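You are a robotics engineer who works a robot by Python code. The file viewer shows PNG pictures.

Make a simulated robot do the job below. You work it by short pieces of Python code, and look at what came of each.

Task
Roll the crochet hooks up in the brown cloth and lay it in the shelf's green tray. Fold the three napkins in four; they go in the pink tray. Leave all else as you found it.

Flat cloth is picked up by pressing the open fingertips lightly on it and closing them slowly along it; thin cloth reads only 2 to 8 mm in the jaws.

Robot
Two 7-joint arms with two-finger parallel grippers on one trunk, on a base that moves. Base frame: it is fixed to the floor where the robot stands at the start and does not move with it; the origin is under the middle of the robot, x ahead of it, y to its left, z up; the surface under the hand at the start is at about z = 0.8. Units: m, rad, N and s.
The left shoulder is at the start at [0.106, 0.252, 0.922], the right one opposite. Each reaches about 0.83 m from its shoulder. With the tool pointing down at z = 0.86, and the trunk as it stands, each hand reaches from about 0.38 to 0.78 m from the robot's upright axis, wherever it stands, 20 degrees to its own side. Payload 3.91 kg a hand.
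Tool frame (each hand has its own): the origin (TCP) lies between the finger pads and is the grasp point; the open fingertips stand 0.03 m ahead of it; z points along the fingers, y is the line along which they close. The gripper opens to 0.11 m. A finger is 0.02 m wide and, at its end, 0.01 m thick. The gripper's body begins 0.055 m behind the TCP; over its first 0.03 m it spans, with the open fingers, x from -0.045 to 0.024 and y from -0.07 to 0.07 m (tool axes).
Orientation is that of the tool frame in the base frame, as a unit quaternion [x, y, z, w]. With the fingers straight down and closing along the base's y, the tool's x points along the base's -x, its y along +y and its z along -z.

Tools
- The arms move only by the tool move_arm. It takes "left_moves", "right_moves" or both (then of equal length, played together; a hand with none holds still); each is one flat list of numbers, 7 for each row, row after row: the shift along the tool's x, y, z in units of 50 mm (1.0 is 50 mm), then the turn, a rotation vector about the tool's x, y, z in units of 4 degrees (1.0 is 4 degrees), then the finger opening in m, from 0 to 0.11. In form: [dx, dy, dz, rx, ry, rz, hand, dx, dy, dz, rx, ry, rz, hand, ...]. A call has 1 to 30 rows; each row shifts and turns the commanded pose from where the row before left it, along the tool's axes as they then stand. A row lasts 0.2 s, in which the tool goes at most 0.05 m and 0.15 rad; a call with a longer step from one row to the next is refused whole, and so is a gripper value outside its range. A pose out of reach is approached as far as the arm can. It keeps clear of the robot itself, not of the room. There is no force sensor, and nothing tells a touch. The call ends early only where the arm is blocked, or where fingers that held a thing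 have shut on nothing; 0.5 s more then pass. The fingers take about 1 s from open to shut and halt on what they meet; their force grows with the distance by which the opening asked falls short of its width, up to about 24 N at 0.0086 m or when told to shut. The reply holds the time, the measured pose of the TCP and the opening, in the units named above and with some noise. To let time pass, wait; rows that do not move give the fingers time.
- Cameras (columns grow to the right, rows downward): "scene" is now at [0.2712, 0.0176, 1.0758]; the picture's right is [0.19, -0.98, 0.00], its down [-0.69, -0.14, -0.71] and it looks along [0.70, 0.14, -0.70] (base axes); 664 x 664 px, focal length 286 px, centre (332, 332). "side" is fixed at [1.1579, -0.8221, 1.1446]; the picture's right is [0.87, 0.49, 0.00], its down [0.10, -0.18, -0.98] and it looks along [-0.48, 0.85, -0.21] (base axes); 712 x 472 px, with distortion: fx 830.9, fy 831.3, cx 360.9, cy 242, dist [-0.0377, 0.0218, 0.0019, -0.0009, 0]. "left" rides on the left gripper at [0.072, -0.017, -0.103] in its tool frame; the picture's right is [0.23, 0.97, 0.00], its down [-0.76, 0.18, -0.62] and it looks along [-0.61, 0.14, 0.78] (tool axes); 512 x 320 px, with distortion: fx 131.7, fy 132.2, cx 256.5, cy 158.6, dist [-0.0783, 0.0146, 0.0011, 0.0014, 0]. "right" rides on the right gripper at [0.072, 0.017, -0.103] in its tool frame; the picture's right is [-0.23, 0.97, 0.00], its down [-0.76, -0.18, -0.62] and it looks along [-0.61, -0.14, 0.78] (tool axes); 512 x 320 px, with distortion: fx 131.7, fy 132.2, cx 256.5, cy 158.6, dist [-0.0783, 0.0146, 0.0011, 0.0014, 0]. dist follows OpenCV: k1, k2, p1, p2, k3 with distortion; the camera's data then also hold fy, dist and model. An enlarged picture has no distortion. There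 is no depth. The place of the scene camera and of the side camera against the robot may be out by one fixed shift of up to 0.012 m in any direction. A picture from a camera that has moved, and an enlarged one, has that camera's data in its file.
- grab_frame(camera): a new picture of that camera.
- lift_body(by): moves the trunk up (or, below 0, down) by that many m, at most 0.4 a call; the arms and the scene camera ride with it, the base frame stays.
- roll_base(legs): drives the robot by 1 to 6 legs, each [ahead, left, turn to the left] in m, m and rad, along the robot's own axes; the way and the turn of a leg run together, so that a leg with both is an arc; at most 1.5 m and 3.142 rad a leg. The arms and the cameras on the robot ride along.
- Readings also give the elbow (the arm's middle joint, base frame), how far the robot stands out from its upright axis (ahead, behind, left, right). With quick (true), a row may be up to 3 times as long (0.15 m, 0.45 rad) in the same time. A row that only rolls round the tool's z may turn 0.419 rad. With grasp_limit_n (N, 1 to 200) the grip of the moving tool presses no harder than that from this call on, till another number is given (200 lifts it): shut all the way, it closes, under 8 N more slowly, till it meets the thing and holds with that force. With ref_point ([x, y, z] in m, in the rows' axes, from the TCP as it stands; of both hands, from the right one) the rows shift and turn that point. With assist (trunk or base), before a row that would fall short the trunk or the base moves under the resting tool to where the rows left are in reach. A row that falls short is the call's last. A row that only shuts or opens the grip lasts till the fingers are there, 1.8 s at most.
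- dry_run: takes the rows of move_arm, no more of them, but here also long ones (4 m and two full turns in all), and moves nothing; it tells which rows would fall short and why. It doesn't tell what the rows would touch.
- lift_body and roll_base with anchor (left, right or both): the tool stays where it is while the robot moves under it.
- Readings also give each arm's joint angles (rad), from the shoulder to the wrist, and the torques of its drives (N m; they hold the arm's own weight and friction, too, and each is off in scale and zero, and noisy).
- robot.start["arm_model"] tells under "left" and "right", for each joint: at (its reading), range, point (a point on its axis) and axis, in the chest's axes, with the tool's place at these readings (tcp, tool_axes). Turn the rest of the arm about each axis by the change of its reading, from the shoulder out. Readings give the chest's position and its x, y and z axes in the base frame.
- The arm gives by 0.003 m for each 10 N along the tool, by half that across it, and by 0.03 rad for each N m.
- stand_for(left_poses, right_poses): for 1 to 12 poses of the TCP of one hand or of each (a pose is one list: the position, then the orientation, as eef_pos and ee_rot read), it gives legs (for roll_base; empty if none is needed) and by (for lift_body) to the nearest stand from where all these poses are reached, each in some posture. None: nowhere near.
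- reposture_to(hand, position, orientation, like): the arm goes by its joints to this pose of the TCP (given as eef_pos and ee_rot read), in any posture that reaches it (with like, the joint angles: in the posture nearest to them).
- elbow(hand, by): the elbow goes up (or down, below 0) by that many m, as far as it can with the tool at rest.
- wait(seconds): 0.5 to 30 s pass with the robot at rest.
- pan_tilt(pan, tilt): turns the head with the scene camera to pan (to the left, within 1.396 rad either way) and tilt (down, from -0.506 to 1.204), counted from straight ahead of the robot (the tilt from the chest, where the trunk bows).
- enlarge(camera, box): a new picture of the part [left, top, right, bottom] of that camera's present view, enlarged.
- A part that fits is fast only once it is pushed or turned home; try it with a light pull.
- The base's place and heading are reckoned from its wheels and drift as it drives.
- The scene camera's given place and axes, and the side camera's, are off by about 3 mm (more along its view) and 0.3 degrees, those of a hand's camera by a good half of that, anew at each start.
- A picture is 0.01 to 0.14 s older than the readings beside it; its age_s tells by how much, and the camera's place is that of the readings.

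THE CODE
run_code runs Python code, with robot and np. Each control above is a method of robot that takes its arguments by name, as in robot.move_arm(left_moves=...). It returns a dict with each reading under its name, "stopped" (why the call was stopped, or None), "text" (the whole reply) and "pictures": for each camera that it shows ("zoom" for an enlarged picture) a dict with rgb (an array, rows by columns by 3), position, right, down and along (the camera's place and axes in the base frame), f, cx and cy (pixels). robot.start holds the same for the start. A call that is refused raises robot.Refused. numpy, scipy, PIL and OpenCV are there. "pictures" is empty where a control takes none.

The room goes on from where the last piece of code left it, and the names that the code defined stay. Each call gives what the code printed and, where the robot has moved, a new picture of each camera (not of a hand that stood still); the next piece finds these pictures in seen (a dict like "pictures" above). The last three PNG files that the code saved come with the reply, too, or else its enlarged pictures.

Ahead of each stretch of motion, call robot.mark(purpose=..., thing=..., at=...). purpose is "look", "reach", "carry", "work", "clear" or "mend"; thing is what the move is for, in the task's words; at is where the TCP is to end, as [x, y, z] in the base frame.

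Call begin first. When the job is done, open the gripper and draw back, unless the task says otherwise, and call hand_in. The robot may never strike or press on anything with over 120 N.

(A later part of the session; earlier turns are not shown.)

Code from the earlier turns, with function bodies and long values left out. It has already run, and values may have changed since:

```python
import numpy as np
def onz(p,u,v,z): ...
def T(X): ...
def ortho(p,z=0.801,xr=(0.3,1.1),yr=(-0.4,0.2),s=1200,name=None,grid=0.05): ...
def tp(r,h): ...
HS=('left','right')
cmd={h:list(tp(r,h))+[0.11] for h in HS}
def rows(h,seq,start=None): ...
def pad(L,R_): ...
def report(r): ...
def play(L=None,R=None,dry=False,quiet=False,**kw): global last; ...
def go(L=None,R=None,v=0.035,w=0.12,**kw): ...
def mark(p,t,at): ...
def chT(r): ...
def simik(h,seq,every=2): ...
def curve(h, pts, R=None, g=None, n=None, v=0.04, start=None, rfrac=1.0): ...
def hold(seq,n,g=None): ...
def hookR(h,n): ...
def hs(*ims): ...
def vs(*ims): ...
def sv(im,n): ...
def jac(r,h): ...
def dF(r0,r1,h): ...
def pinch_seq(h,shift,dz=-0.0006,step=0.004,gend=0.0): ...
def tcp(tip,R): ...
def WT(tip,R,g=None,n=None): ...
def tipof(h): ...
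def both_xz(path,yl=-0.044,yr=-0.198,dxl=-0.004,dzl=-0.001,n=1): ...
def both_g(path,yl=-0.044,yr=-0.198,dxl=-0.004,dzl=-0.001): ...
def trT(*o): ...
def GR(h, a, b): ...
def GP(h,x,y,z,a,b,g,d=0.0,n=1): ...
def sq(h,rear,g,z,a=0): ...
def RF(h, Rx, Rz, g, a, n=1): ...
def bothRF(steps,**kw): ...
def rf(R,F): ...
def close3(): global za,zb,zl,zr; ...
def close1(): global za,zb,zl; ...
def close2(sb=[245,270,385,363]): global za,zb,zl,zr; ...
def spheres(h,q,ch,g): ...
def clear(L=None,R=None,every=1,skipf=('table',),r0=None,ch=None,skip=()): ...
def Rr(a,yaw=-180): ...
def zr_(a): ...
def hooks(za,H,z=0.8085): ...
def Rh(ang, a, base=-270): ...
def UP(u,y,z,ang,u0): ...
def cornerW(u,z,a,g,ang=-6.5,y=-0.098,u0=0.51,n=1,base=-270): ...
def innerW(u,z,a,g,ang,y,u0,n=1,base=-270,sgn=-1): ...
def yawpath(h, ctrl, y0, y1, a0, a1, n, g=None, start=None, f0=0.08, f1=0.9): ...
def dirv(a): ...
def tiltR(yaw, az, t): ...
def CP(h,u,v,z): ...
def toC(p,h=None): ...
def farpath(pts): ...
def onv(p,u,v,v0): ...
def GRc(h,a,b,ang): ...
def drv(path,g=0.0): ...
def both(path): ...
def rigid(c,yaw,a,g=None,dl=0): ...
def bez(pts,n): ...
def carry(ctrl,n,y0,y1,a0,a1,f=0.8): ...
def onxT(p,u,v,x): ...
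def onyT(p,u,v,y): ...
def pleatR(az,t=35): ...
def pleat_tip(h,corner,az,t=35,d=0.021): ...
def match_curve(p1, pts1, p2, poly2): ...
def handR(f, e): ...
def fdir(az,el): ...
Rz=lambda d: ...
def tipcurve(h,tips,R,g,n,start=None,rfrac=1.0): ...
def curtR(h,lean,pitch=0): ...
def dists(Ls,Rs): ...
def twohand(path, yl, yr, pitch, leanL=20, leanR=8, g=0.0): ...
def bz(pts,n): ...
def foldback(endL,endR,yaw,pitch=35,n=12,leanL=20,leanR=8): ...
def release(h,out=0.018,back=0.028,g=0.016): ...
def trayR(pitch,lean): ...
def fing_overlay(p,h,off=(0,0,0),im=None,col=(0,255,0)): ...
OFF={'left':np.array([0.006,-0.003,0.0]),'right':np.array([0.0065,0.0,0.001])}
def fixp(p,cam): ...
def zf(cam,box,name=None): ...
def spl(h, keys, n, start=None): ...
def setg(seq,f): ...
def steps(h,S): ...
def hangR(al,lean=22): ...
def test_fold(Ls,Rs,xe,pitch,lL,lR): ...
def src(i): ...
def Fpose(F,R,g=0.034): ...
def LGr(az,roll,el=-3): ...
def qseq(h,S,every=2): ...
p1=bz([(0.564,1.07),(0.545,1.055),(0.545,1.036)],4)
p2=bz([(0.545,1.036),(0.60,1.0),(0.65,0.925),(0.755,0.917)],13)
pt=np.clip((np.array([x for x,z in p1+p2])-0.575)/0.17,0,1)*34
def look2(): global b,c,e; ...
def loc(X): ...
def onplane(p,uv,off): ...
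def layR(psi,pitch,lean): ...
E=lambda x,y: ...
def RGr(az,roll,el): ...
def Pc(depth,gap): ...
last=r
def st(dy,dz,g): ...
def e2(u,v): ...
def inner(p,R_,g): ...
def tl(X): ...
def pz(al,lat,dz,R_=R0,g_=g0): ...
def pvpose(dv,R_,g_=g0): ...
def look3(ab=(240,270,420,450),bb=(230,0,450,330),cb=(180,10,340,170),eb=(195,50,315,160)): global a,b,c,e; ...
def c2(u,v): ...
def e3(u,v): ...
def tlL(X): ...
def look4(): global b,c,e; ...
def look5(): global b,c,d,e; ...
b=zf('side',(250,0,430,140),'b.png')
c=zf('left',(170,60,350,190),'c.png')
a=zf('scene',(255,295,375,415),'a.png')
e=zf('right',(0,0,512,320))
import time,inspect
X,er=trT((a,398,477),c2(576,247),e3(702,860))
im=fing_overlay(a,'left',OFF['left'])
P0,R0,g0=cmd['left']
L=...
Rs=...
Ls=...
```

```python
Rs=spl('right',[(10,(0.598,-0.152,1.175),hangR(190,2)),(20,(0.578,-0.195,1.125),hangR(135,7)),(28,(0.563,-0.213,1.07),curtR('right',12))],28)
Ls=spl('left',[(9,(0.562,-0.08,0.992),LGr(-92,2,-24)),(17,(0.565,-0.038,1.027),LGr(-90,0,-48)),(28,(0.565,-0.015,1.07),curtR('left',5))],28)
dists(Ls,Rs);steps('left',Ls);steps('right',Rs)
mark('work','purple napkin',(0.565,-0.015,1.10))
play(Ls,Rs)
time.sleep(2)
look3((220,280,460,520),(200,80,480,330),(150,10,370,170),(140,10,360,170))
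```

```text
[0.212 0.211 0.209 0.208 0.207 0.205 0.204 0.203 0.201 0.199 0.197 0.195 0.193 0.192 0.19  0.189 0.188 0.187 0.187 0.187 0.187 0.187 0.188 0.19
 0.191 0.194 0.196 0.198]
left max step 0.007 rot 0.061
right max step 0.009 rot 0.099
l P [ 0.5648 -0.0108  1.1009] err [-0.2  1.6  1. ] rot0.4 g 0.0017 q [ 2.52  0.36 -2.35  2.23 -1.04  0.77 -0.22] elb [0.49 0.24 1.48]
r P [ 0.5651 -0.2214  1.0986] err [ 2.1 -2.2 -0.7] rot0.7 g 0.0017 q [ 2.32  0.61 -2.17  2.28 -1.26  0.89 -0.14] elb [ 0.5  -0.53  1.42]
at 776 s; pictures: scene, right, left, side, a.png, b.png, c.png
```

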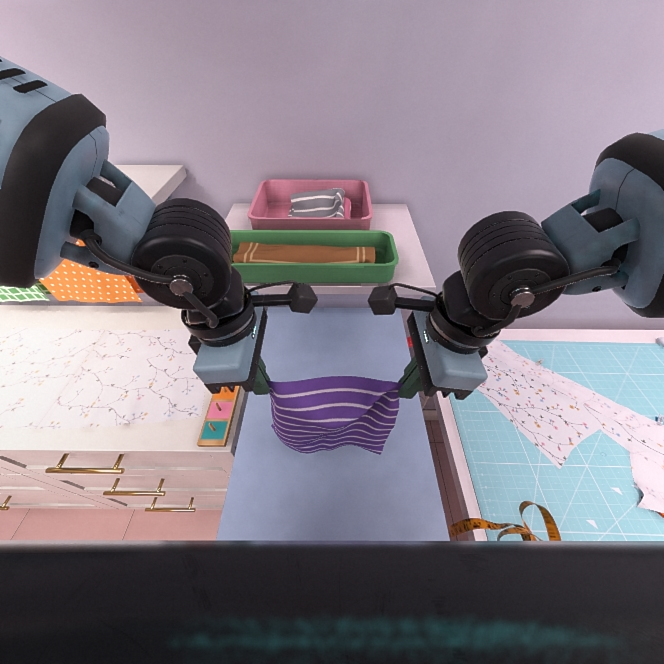

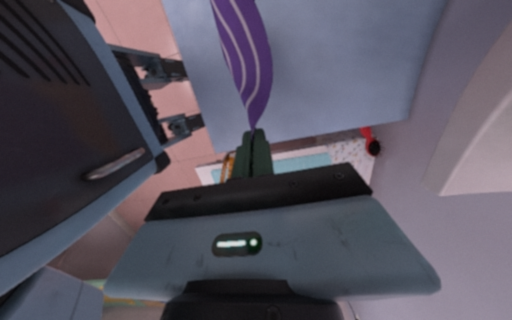

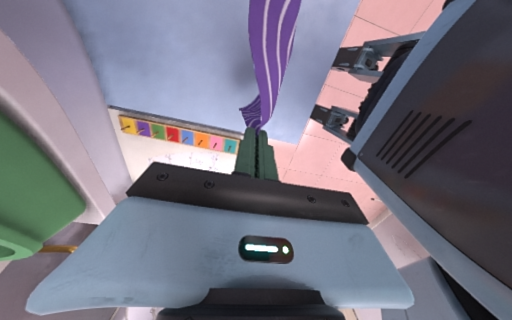

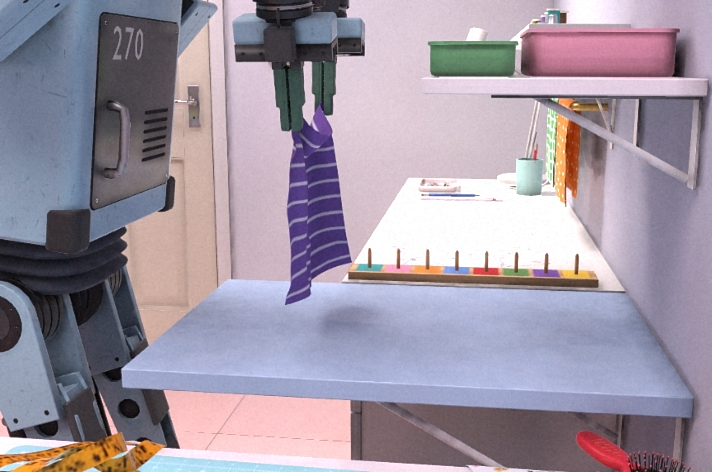

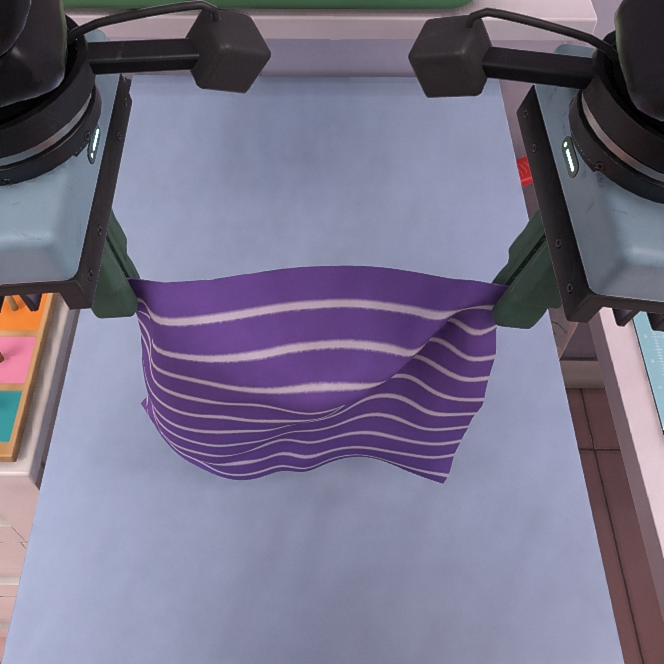

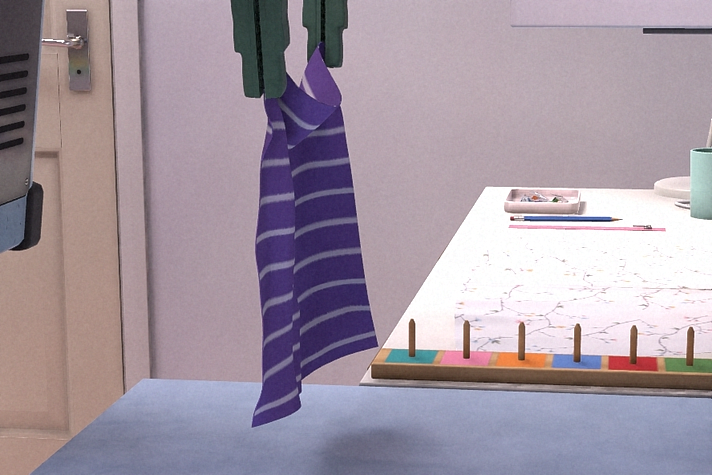

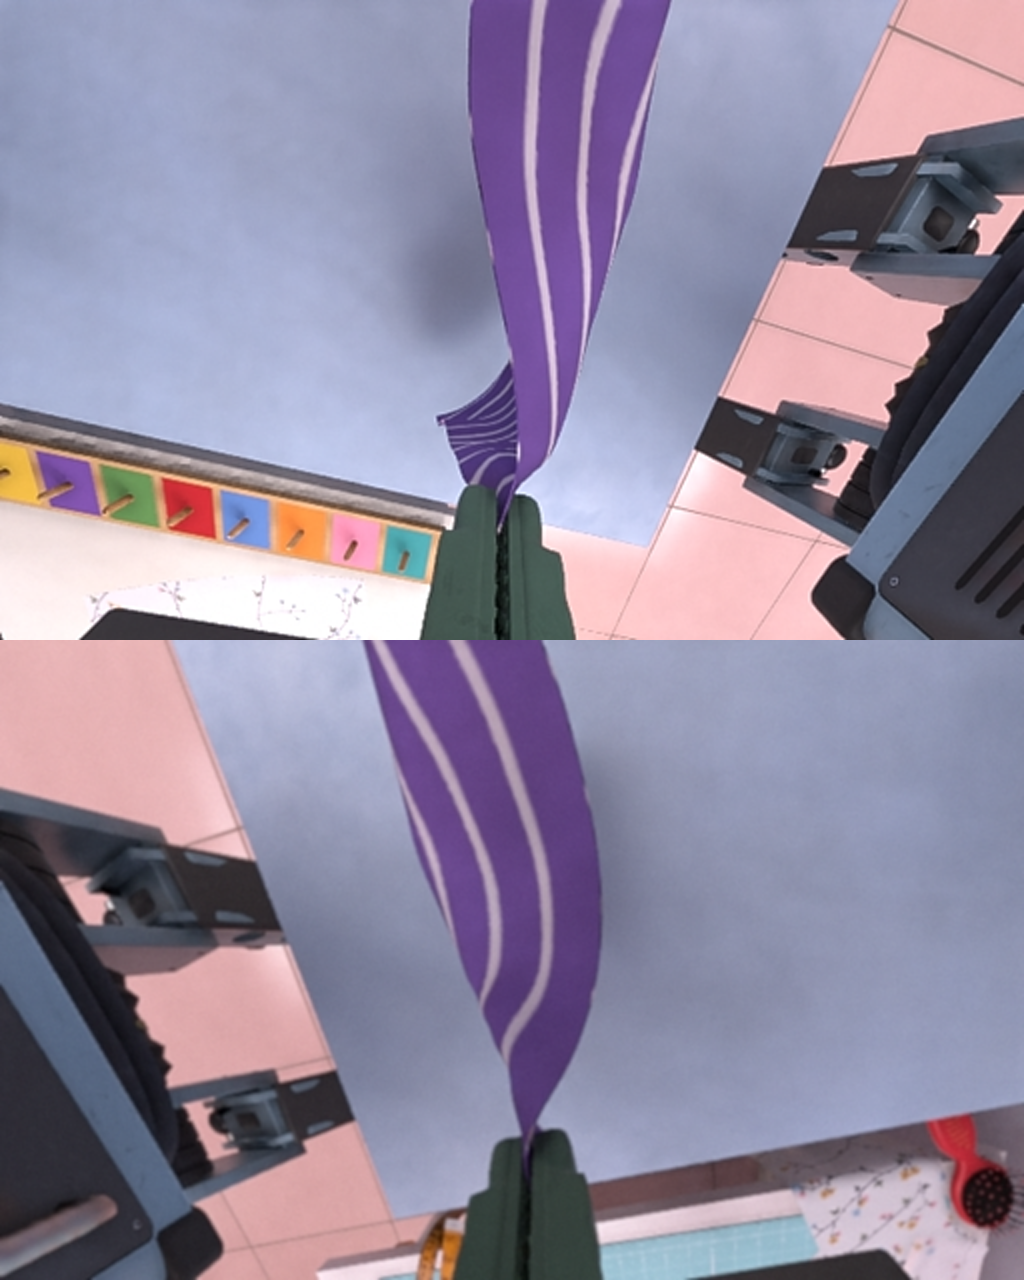

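```python
import linecache
ks=sorted(int(k[4:]) for k in linecache.cache if k.startswith('code') and k[4:].isdigit());print(ks[-1])
idx=[k for k in ks if 'twohand(' in src(k) and 'def twohand' not in src(k)];print(idx)
k0=idx[-1]
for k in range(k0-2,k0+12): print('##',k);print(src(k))
```

```text
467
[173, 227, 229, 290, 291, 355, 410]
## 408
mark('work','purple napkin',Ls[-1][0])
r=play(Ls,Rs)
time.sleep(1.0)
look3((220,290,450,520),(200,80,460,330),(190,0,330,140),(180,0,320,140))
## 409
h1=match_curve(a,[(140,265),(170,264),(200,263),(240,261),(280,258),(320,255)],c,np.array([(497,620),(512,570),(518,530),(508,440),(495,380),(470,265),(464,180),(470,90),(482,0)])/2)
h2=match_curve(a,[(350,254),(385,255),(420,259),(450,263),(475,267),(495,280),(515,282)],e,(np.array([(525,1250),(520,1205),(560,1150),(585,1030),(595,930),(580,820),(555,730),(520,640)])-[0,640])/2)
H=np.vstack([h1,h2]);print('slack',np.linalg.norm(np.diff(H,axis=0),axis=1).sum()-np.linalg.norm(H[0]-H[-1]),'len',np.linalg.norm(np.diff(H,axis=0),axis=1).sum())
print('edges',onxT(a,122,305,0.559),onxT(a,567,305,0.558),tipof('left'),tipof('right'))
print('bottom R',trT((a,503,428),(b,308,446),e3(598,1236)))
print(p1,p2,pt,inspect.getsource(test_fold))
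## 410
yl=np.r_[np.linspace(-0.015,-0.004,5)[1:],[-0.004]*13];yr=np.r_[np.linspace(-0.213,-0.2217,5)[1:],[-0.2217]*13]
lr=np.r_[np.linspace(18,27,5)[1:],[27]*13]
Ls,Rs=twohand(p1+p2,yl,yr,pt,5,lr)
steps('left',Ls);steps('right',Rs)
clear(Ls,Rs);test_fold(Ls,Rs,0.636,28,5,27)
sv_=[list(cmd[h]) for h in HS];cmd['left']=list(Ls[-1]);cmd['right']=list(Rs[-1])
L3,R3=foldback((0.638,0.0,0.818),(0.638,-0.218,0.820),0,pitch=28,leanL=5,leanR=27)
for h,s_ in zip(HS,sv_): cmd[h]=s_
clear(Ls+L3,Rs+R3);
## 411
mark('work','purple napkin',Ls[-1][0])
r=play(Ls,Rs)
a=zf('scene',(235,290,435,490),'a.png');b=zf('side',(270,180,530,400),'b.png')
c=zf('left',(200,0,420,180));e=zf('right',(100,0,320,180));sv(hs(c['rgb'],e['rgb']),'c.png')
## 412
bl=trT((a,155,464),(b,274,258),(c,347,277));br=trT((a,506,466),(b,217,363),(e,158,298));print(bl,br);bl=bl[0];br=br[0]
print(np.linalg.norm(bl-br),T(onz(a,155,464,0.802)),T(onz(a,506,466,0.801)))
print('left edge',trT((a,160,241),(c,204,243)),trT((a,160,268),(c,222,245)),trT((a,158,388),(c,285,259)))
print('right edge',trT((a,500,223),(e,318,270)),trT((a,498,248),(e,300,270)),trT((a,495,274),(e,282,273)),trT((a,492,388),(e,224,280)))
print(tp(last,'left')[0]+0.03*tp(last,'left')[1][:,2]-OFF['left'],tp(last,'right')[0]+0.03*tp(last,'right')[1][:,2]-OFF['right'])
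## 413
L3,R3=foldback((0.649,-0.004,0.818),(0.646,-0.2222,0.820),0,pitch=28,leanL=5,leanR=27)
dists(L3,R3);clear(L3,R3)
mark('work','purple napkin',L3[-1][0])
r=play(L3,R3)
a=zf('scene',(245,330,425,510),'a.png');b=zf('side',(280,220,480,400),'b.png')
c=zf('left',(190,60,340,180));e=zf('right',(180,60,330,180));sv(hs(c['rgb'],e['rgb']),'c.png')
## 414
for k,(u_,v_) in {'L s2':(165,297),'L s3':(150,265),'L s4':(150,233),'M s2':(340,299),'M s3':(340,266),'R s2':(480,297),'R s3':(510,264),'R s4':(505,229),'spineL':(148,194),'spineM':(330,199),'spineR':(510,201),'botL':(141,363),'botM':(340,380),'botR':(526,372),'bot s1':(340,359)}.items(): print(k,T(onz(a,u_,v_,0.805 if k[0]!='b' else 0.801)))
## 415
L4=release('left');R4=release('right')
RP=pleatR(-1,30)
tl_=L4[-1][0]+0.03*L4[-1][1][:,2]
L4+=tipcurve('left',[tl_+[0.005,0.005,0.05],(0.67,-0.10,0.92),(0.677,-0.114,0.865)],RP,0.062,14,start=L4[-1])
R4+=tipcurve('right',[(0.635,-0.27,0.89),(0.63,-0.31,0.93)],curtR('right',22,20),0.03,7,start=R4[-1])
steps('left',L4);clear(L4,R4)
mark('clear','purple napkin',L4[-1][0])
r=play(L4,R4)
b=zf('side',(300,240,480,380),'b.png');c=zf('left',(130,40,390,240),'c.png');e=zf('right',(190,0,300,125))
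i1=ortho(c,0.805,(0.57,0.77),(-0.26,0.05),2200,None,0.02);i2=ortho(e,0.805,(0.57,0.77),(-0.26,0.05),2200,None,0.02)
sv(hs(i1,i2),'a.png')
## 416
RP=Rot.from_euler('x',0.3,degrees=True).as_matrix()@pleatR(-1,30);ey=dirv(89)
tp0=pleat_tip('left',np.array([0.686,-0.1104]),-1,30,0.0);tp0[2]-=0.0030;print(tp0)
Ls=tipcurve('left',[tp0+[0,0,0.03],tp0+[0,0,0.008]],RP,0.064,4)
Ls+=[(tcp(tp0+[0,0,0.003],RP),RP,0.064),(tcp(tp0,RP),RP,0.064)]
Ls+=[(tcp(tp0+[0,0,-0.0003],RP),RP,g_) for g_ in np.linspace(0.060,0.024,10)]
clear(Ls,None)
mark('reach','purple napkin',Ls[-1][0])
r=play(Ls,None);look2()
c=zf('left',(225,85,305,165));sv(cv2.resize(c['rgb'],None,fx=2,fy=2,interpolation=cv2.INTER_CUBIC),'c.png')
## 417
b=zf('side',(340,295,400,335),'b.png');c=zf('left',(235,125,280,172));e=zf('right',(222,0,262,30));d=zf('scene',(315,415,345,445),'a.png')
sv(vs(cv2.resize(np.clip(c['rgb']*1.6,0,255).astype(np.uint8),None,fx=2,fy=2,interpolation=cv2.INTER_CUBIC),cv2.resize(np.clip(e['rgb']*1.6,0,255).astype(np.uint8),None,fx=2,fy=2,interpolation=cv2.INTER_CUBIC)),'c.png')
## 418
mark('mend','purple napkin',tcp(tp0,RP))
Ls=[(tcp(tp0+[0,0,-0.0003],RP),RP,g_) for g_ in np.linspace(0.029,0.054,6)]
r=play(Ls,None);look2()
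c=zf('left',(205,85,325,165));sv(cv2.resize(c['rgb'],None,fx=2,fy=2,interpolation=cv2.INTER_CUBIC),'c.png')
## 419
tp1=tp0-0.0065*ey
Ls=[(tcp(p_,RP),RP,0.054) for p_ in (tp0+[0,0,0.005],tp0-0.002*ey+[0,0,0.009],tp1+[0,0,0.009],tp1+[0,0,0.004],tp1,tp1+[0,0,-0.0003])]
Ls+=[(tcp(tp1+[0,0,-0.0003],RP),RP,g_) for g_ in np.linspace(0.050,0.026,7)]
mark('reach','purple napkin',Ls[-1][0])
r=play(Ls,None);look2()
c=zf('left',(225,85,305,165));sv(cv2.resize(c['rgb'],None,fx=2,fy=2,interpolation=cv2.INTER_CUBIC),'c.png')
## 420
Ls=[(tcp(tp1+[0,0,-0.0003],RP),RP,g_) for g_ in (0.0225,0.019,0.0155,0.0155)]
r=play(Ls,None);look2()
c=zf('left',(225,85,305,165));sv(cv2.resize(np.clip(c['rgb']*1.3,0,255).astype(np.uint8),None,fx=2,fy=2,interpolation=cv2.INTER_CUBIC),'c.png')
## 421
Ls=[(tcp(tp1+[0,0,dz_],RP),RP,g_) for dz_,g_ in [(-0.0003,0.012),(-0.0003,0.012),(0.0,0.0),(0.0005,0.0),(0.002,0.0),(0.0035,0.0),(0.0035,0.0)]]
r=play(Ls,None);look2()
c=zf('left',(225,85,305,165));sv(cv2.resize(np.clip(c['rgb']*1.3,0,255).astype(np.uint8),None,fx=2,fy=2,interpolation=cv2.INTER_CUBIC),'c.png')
at 776 s; pictures: none, as the robot has not moved
```

```python
h1=match_curve(a,[(130,279),(160,280),(200,279),(240,276),(280,270),(310,267)],c,np.array([(492,560),(498,530),(512,490),(518,450),(512,380),(497,300),(480,190),(469,100),(470,0)])/2)
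h2=match_curve(a,[(350,265),(385,268),(420,275),(450,280),(480,283),(503,285)],e,(np.array([(522,1220),(524,1180),(530,1135),(560,1080),(590,1000),(601,910),(592,810),(570,720),(543,640)])-[0,640])/2)
H=np.vstack([h1,h2]);print('slack',np.linalg.norm(np.diff(H,axis=0),axis=1).sum()-np.linalg.norm(H[0]-H[-1]),'len',np.linalg.norm(np.diff(H,axis=0),axis=1).sum())
print(tipof('left'),tipof('right'))
print('bottom R',trT((a,445,483),(b,252,427)),'bottom L',trT((a,141,404),(b,378,346),c2(437,420)))
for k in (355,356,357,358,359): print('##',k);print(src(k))
```

```text
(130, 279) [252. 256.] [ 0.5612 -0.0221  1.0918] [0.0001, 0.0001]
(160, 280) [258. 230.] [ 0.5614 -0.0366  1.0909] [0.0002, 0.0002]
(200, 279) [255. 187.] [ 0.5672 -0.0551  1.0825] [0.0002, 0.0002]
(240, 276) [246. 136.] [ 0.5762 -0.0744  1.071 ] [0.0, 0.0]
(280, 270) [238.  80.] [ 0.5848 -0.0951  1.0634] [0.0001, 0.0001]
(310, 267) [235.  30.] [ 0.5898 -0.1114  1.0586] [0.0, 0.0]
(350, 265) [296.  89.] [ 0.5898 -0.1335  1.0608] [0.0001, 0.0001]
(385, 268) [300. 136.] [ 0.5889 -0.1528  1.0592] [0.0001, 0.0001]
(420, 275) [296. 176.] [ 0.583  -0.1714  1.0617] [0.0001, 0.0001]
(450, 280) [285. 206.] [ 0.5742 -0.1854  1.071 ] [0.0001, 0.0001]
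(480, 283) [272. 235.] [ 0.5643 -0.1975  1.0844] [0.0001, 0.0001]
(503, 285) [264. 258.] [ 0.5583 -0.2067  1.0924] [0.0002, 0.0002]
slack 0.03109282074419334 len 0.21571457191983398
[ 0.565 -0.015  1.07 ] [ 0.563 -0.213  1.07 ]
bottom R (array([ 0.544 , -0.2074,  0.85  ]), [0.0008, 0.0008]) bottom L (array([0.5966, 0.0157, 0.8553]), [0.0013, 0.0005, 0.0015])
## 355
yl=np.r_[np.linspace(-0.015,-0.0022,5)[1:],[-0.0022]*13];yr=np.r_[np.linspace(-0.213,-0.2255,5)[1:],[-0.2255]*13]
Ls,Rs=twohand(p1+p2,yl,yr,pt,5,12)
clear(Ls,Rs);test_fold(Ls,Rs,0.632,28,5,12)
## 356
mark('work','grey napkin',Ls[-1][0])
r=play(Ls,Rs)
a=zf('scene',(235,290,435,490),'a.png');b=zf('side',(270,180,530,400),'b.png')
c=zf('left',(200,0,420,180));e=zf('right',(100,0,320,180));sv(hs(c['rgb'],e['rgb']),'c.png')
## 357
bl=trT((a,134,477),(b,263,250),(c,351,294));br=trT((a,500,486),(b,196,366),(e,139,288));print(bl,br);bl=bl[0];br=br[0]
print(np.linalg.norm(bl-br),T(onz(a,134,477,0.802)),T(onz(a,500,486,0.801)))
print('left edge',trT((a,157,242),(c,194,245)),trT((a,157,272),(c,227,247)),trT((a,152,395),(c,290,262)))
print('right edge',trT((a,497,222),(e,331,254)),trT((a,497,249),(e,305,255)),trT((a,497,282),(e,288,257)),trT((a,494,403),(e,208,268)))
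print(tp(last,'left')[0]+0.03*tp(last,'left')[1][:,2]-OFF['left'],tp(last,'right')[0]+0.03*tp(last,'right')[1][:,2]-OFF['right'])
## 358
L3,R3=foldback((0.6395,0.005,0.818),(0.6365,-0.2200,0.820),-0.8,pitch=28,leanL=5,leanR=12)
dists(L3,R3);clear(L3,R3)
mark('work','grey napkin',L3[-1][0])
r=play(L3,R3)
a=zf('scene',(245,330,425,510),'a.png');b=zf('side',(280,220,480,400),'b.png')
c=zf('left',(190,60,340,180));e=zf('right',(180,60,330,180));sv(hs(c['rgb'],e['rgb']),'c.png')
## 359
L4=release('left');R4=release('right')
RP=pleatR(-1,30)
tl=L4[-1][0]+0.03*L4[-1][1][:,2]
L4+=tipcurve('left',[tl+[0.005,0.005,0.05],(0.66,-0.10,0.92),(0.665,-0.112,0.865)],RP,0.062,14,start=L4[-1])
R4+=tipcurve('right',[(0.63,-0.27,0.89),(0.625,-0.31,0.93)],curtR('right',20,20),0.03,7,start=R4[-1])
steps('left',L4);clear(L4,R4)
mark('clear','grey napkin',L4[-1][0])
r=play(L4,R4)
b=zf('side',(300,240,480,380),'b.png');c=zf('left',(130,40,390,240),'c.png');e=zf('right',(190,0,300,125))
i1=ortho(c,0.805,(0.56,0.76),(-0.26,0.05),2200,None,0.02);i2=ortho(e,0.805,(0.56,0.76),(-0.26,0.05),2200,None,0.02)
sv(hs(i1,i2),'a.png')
at 776 s; pictures: none, as the robot has not moved
```

```python
yl=np.r_[np.linspace(-0.015,-0.0018,5)[1:],[-0.0018]*13];yr=np.r_[np.linspace(-0.213,-0.2258,5)[1:],[-0.2258]*13]
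Ls,Rs=twohand(p1+p2,yl,yr,pt,5,12)
clear(Ls,Rs)
mark('work','purple napkin',Ls[-1][0])
r=play(Ls,Rs)
a=zf('scene',(235,290,435,490),'a.png');b=zf('side',(270,180,530,400),'b.png')
c=zf('left',(200,0,420,180));e=zf('right',(100,0,320,180));sv(hs(c['rgb'],e['rgb']),'c.png')
```

```text
{('left', 'shelf'): (np.float64(0.024), 16, 'wrist'), ('left', 'green'): (np.float64(0.038), 16, 'wrist'), ('right', 'shelf'): (np.float64(0.024), 16, 'wrist')} jointmargin {'left': np.float64(0.2), 'right': np.float64(0.15)}
l P [0.7394 0.0013 0.9426] err [-0.4  0.5  1.8] rot0.3 g 0.0017 q [ 1.8   0.45 -2.21  1.89 -2.41  0.93  0.28] elb [0.57 0.26 1.27]
r P [ 0.7412 -0.2325  0.9434] err [ 3.1 -0.5  1.1] rot0.7 g 0.0017 q [ 1.77  0.56 -2.19  1.91 -2.48  0.8   0.22] elb [ 0.56 -0.52  1.26]
at 780 s; pictures: scene, right, left, side, a.png, b.png, c.png
```

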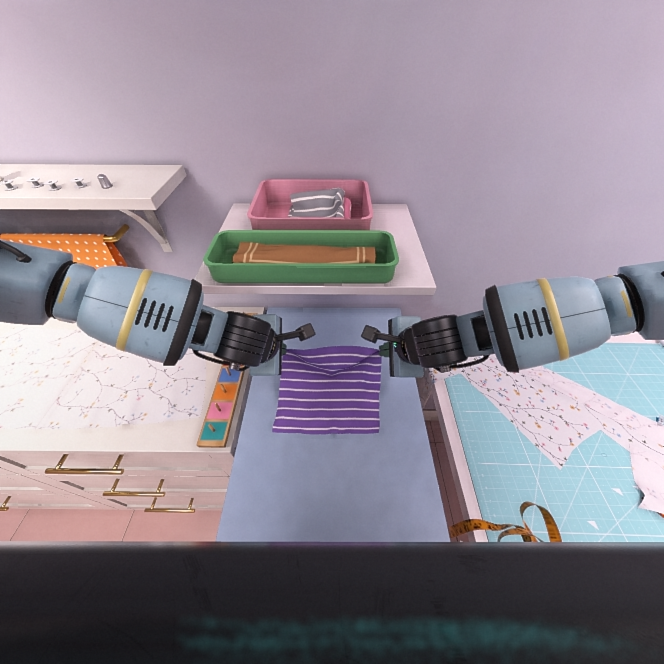

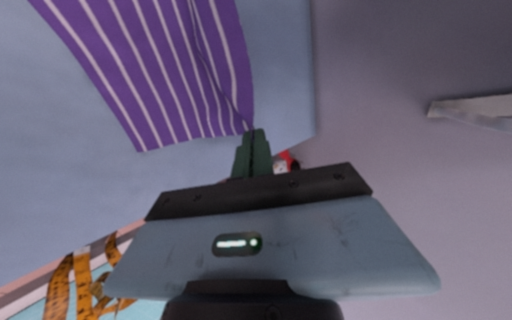

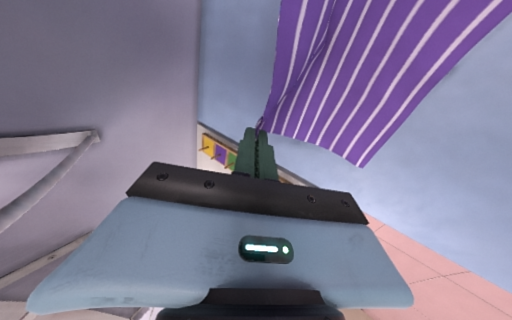

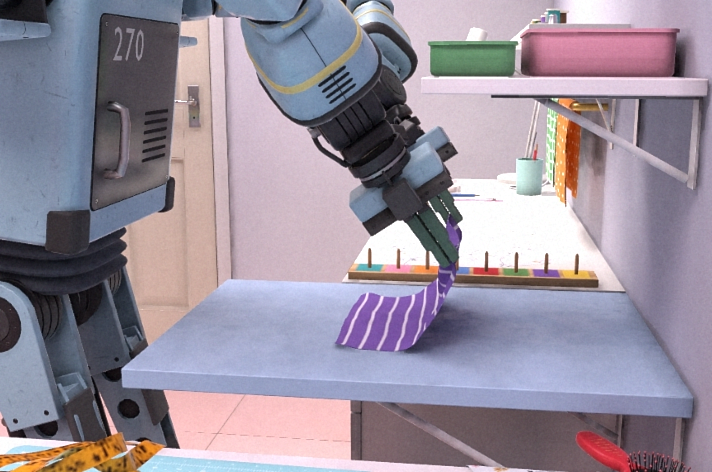

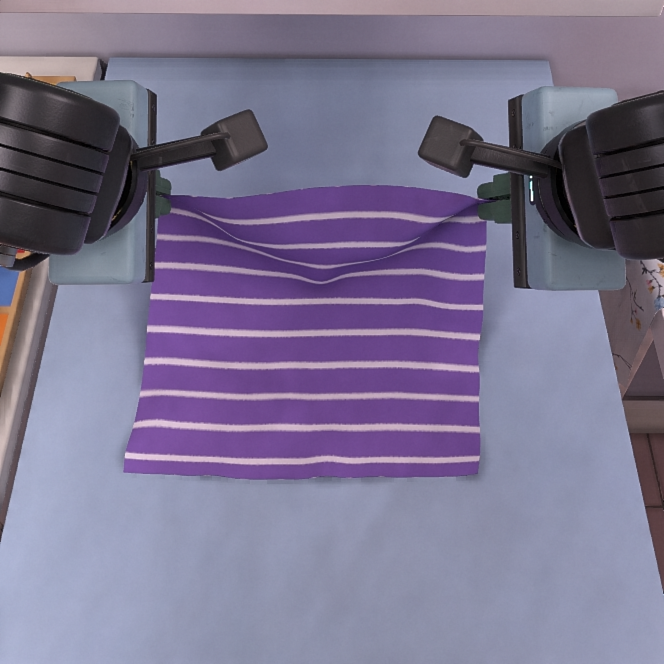

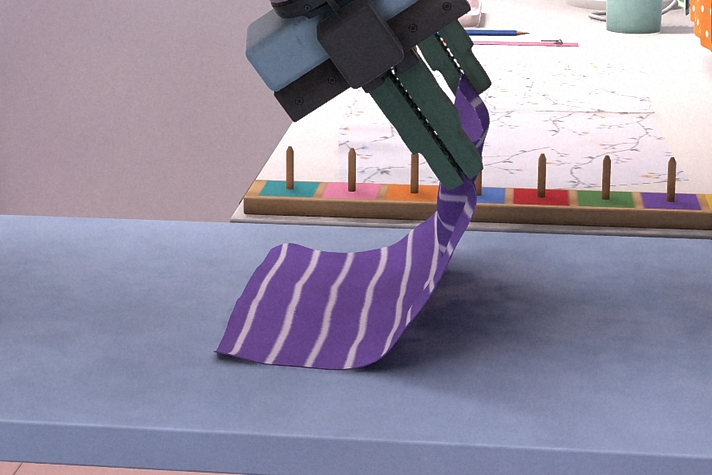

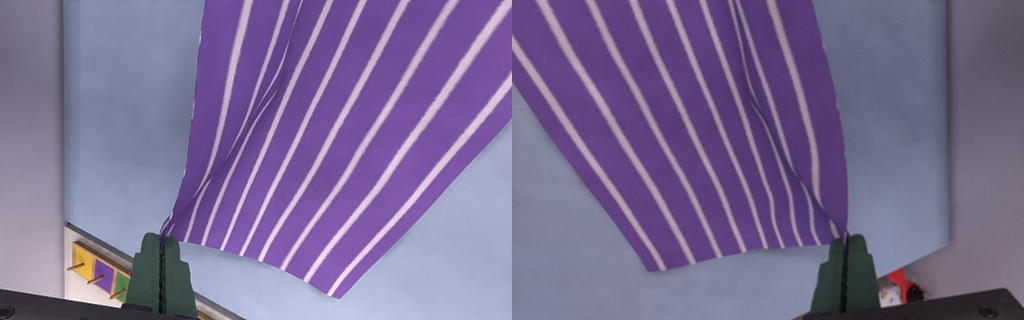

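```python
bl=trT((a,123,473),(b,281,245),(c,341,299));br=trT((a,479,475),(b,215,351),(e,648-512,272));print(bl,br);bl=bl[0];br=br[0]
print(np.linalg.norm(bl-br),T(onz(a,123,473,0.802)),T(onz(a,479,475,0.801)))
print('left edge',trT((a,157,237),(c,203,246)),trT((a,154,266),(c,222,249)),trT((a,150,297),(c,242,254)),trT((a,140,394),(c,285,272)),trT((a,134,425),(c,307,280)))
print('right edge',trT((a,486,247),(e,785-512,247)),trT((a,485,277),(e,766-512,248)),trT((a,482,307),(e,745-512,251)),trT((a,478,400),(e,720-512,258)))
print(tp(last,'left')[0]+0.03*tp(last,'left')[1][:,2]-OFF['left'],tp(last,'right')[0]+0.03*tp(last,'right')[1][:,2]-OFF['right'])
h1=match_curve(a,[(175,196),(210,196),(250,193),(290,188)],c,np.array([(163,233),(175,208),(186,165),(192,110),(198,60),(204,0)]))
h2=match_curve(a,[(370,185),(410,187),(450,193),(476,199)],e,np.array([(845,235),(848,200),(843,150),(834,90),(824,45),(812,0)])-[512,0])
H=np.vstack([h1,h2]);print('slack',np.linalg.norm(np.diff(H,axis=0),axis=1).sum()-np.linalg.norm(H[0]-H[-1]),'len',np.linalg.norm(np.diff(H,axis=0),axis=1).sum())
```

```text
(array([0.611 , 0.0228, 0.8028]), [0.0041, 0.0059, 0.0023]) (array([ 0.6082, -0.2162,  0.8048]), [0.0025, 0.0017, 0.0014])
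0.2390888987718687 [0.607  0.0229 0.802 ] [ 0.6071 -0.217   0.801 ]
left edge (array([ 0.7291, -0.0017,  0.8999]), [0.004, 0.004]) (array([0.7189, 0.0014, 0.8806]), [0.0041, 0.0041]) (array([0.7048, 0.0045, 0.8635]), [0.0043, 0.0043]) (array([0.663 , 0.0185, 0.8048]), [0.0001, 0.0001]) (array([0.6416, 0.0196, 0.8002]), [0.001, 0.001])
right edge (array([ 0.706 , -0.2127,  0.9254]), [0.0036, 0.0036]) (array([ 0.6984, -0.2142,  0.9022]), [0.0036, 0.0036]) (array([ 0.6865, -0.2141,  0.8847]), [0.0028, 0.0028]) (array([ 0.6639, -0.2241,  0.7959]), [0.0012, 0.0012])
[0.75   0.0017 0.9178] [ 0.751  -0.2261  0.9181]
(175, 196) [163. 233.] [ 0.7503 -0.0106  0.9215] [0.0001, 0.0001]
(210, 196) [177. 199.] [ 0.7404 -0.0364  0.9342] [0.0, 0.0]
(250, 193) [189. 141.] [ 0.7418 -0.0628  0.9358] [0.0001, 0.0001]
(290, 188) [197.  65.] [ 0.7475 -0.0892  0.9341] [0.0, 0.0]
(370, 185) [323.  97.] [ 0.7572 -0.1431  0.9255] [0.0, 0.0]
(410, 187) [332. 155.] [ 0.7547 -0.1702  0.9265] [0.0, 0.0]
(450, 193) [336. 205.] [ 0.7521 -0.1971  0.9235] [0.0002, 0.0002]
(476, 199) [333. 235.] [ 0.7429 -0.2133  0.9288] [0.0001, 0.0001]
slack 0.010248842963484855 len 0.21318175856332255
at 780 s; pictures: none, as the robot has not moved
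```

```python
i1=ortho(a,0.802,(0.58,0.74),(-0.26,0.06),2400,None,0.02);i2=ortho(c,0.802,(0.58,0.74),(-0.26,0.06),2400,None,0.02);i3=ortho(e,0.802,(0.58,0.74),(-0.26,0.06),2400,None,0.02)
sv(vs(vs(i1,i2),i3),'a.png')
b=zf('side',(325,280,425,360),'b.png')
```

```text
at 780 s; pictures: a.png, b.png
```

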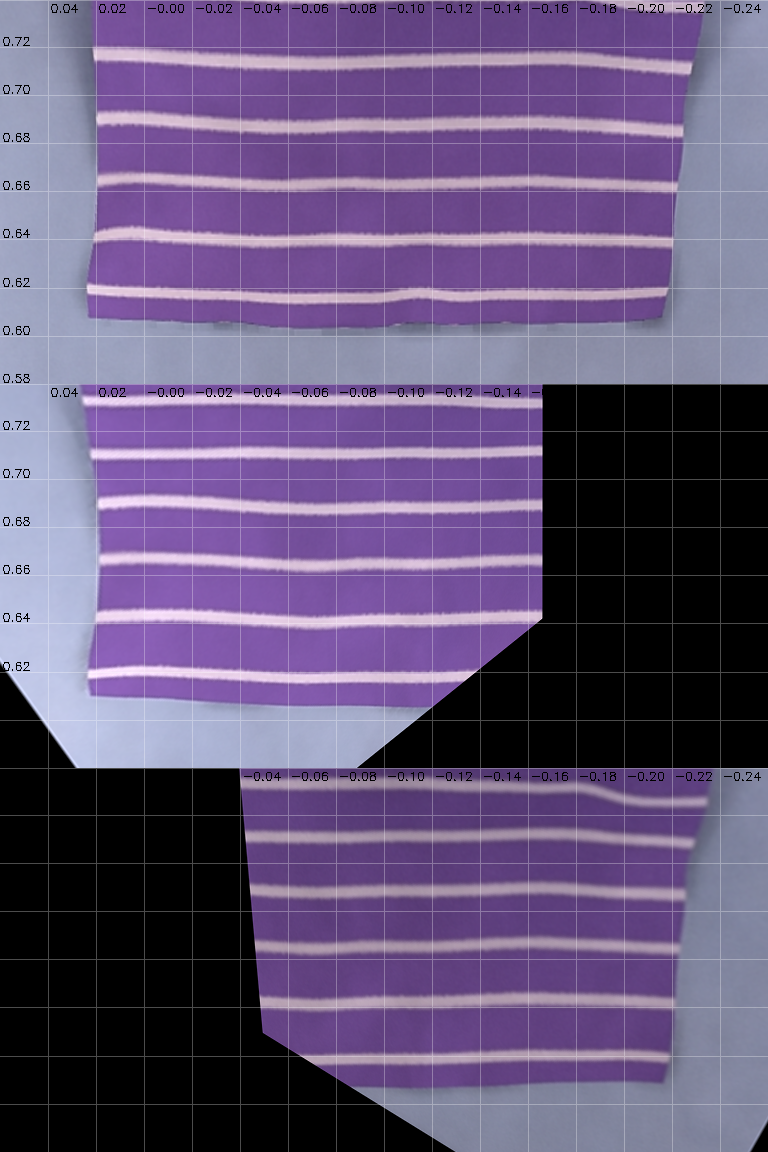

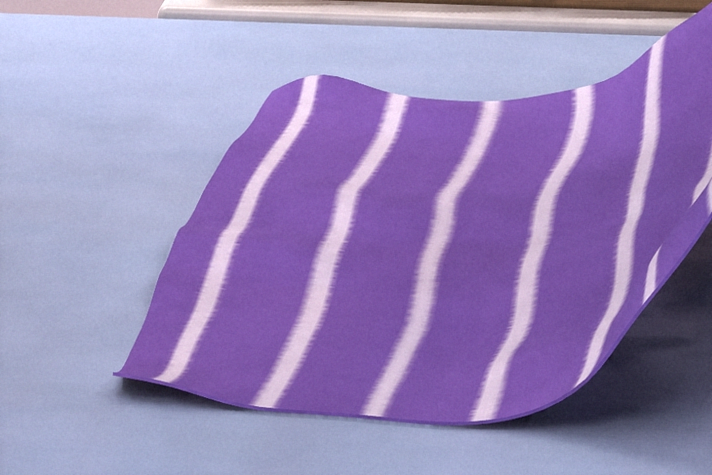

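```python
L3,R3=foldback((0.644,0.0128,0.818),(0.641,-0.2112,0.820),-0.5,pitch=28,leanL=5,leanR=12)
dists(L3,R3);clear(L3,R3)
mark('work','purple napkin',L3[-1][0])
r=play(L3,R3)
a=zf('scene',(245,330,425,510),'a.png');b=zf('side',(280,220,480,400),'b.png')
c=zf('left',(190,60,340,180));e=zf('right',(180,60,330,180));sv(hs(c['rgb'],e['rgb']),'c.png')
```

```text
[0.224 0.224 0.224 0.224 0.224 0.224 0.224 0.224 0.224 0.224 0.224 0.224]
{('left', 'shelf'): (np.float64(0.031), 0, 'wrist'), ('right', 'shelf'): (np.float64(0.031), 0, 'wrist')} jointmargin {'left': np.float64(0.15), 'right': np.float64(0.11)}
l P [0.6291 0.0163 0.8461] err [-0.9  0.8  1.7] rot0.3 g 0.0017 q [ 1.49  0.55 -2.19  2.04 -2.69  1.07  0.38] elb [0.55 0.29 1.18]
r P [ 0.6296 -0.2191  0.8466] err [ 2.4 -1.8  0.7] rot0.8 g 0.0017 q [ 1.47  0.56 -2.17  2.03 -2.75  0.97  0.39] elb [ 0.55 -0.52  1.18]
at 783 s; pictures: scene, right, left, side, a.png, b.png, c.png
```

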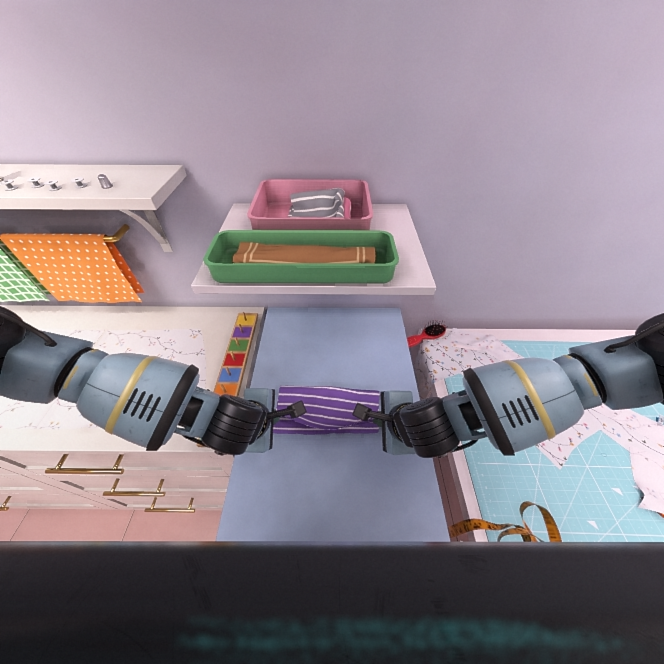

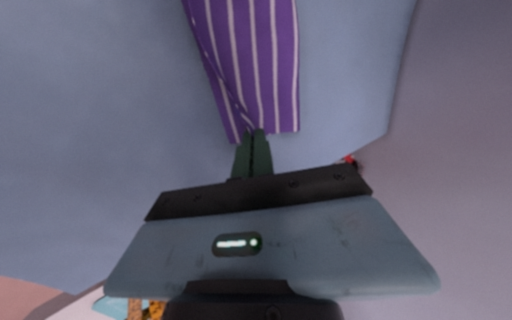

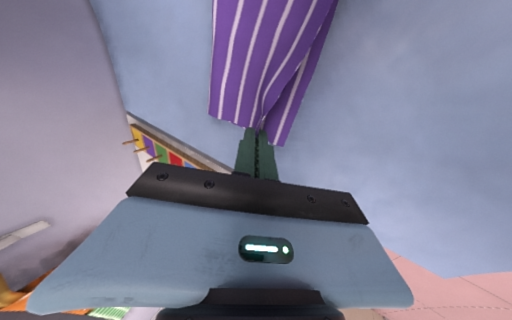

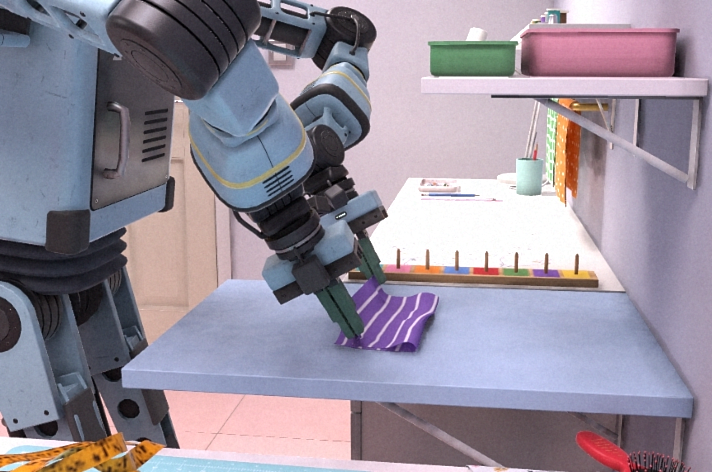

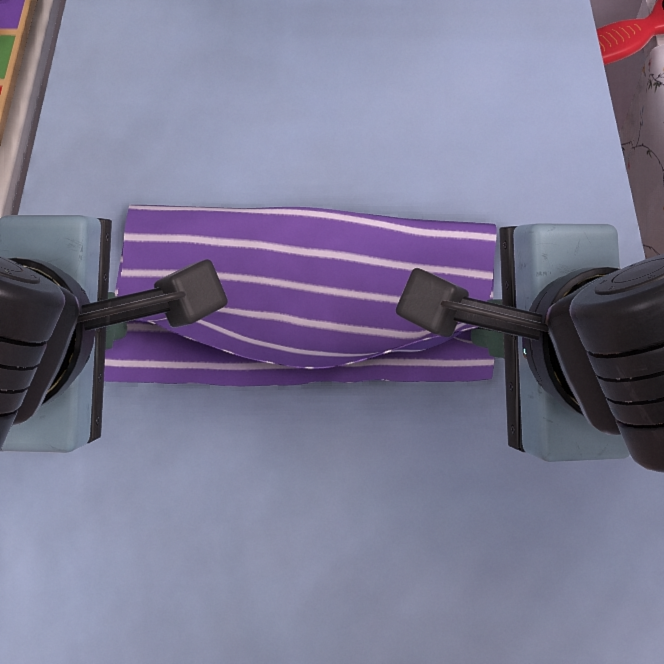

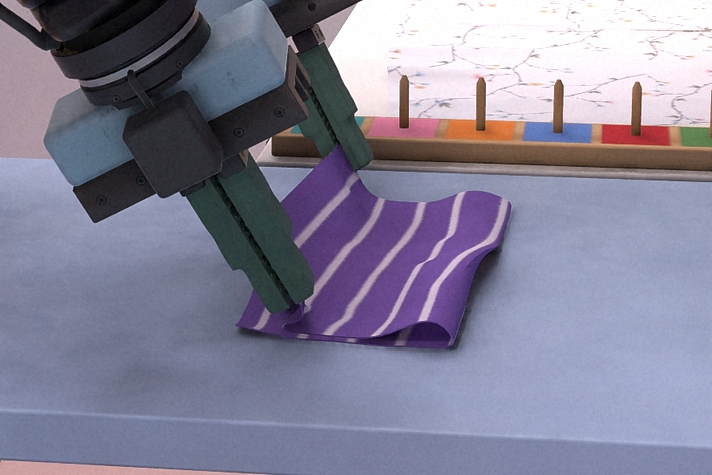

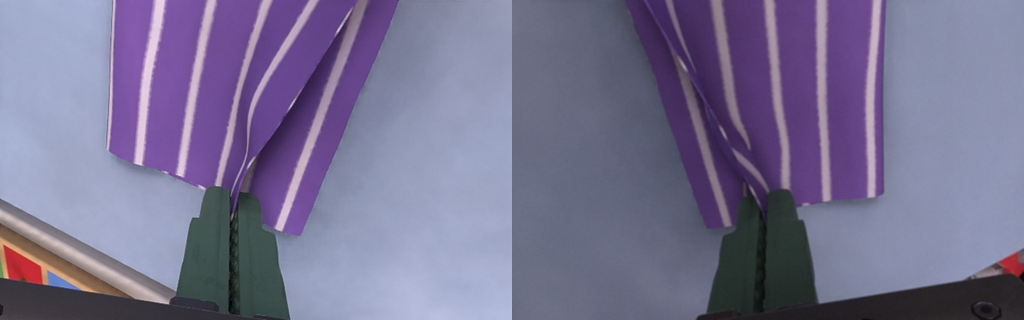

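```python
i1=ortho(a,0.805,(0.58,0.75),(-0.26,0.06),2400,None,0.02);i2=ortho(c,0.805,(0.58,0.75),(-0.26,0.06),2400,None,0.02);i3=ortho(e,0.805,(0.58,0.75),(-0.26,0.06),2400,None,0.02)
sv(vs(vs(i1,i2),i3),'a.png')
print('L s3',trT((a,122,272),(c,181,176)),'L s4',trT((a,125,238),(c,138,164)),'L s5',trT((a,129,207),(c,110,148)))
print('R s2',trT((a,494,302),(e,785-512,203)),'R s3',trT((a,494,302),(e,826-512,200)),'R s4',trT((a,495,275),(e,826-512,200)),'R s5',trT((a,496,236),(e,871-512,196)))
```

```text
L s3 (array([0.6785, 0.0185, 0.8004]), [0.0008, 0.0008]) L s4 (array([0.6952, 0.0158, 0.8154]), [0.0014, 0.0014]) L s5 (array([0.7242, 0.0181, 0.805 ]), [0.0014, 0.0014])
R s2 (array([ 0.6629, -0.2237,  0.7837]), [0.0028, 0.0028]) R s3 (array([ 0.6396, -0.2093,  0.8516]), [0.0071, 0.0071]) R s4 (array([ 0.678 , -0.2245,  0.7985]), [0.0004, 0.0004]) R s5 (array([ 0.6974, -0.2256,  0.8138]), [0.0002, 0.0002])
at 783 s; pictures: a.png
```

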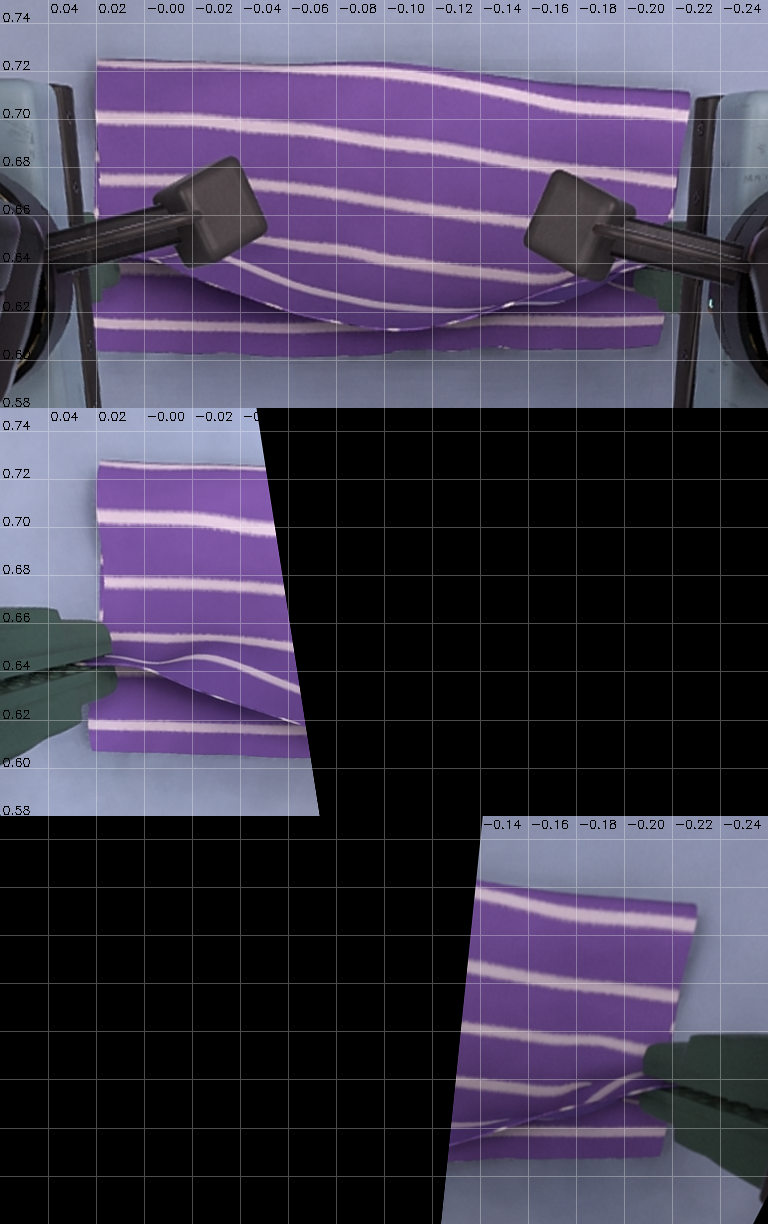

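```python
tL=tipof('left');tR=tipof('right')
L3=tipcurve('left',[tL+[0.008,-0.002,0.045],(0.69,0.004,0.895),(0.728,0.0035,0.905)],curtR('left',5,31),0.0,9)
R3=tipcurve('right',[tR+[0.008,-0.002,0.045],(0.688,-0.220,0.897),(0.726,-0.2205,0.907)],curtR('right',12,31),0.0,9)
sv_=[list(cmd[h]) for h in HS];cmd['left']=list(L3[-1]);cmd['right']=list(R3[-1])
L4=tipcurve('left',[(0.695,0.0038,0.889),(0.656,0.004,0.880),(0.644,0.004,0.818)],Rz(0)@curtR('left',5,28),0.0,11)
R4=tipcurve('right',[(0.694,-0.2202,0.890),(0.655,-0.220,0.881),(0.643,-0.220,0.820)],Rz(0)@curtR('right',12,28),0.0,11)
for h,s_ in zip(HS,sv_): cmd[h]=s_
dists(L3+L4,R3+R4);clear(L3+L4,R3+R4)
mark('mend','purple napkin',L4[-1][0])
r=play(L3+hold(L3,1)+L4,R3+hold(R3,1)+R4)
a=zf('scene',(245,330,425,510));b=zf('side',(280,220,480,400),'b.png')
c=zf('left',(190,30,340,180));e=zf('right',(180,30,330,180))
i1=ortho(a,0.805,(0.58,0.75),(-0.26,0.06),2400,None,0.02);i2=ortho(c,0.805,(0.58,0.75),(-0.26,0.06),2400,None,0.02);i3=ortho(e,0.805,(0.58,0.75),(-0.26,0.06),2400,None,0.02)
sv(vs(i1,np.maximum(i2,i3)),'a.png')
```

```text
[0.224 0.224 0.224 0.224 0.224 0.224 0.224 0.224 0.224 0.224 0.224 0.224 0.224 0.224 0.224 0.224 0.224 0.224 0.224 0.224]
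{} jointmargin {'left': np.float64(0.15), 'right': np.float64(0.11)}
l P [0.6288 0.0068 0.8464] err [-1.1  0.2  2. ] rot0.3 g 0.0017 q [ 1.47  0.52 -2.17  2.02 -2.67  1.1   0.39] elb [0.55 0.28 1.18]
r P [ 0.6325 -0.2282  0.8469] err [ 3.2 -2.   1. ] rot1.0 g 0.0017 q [ 1.46  0.59 -2.16  2.03 -2.75  0.95  0.36] elb [ 0.54 -0.53  1.18]
at 788 s; pictures: scene, right, left, side, b.png, a.png
```

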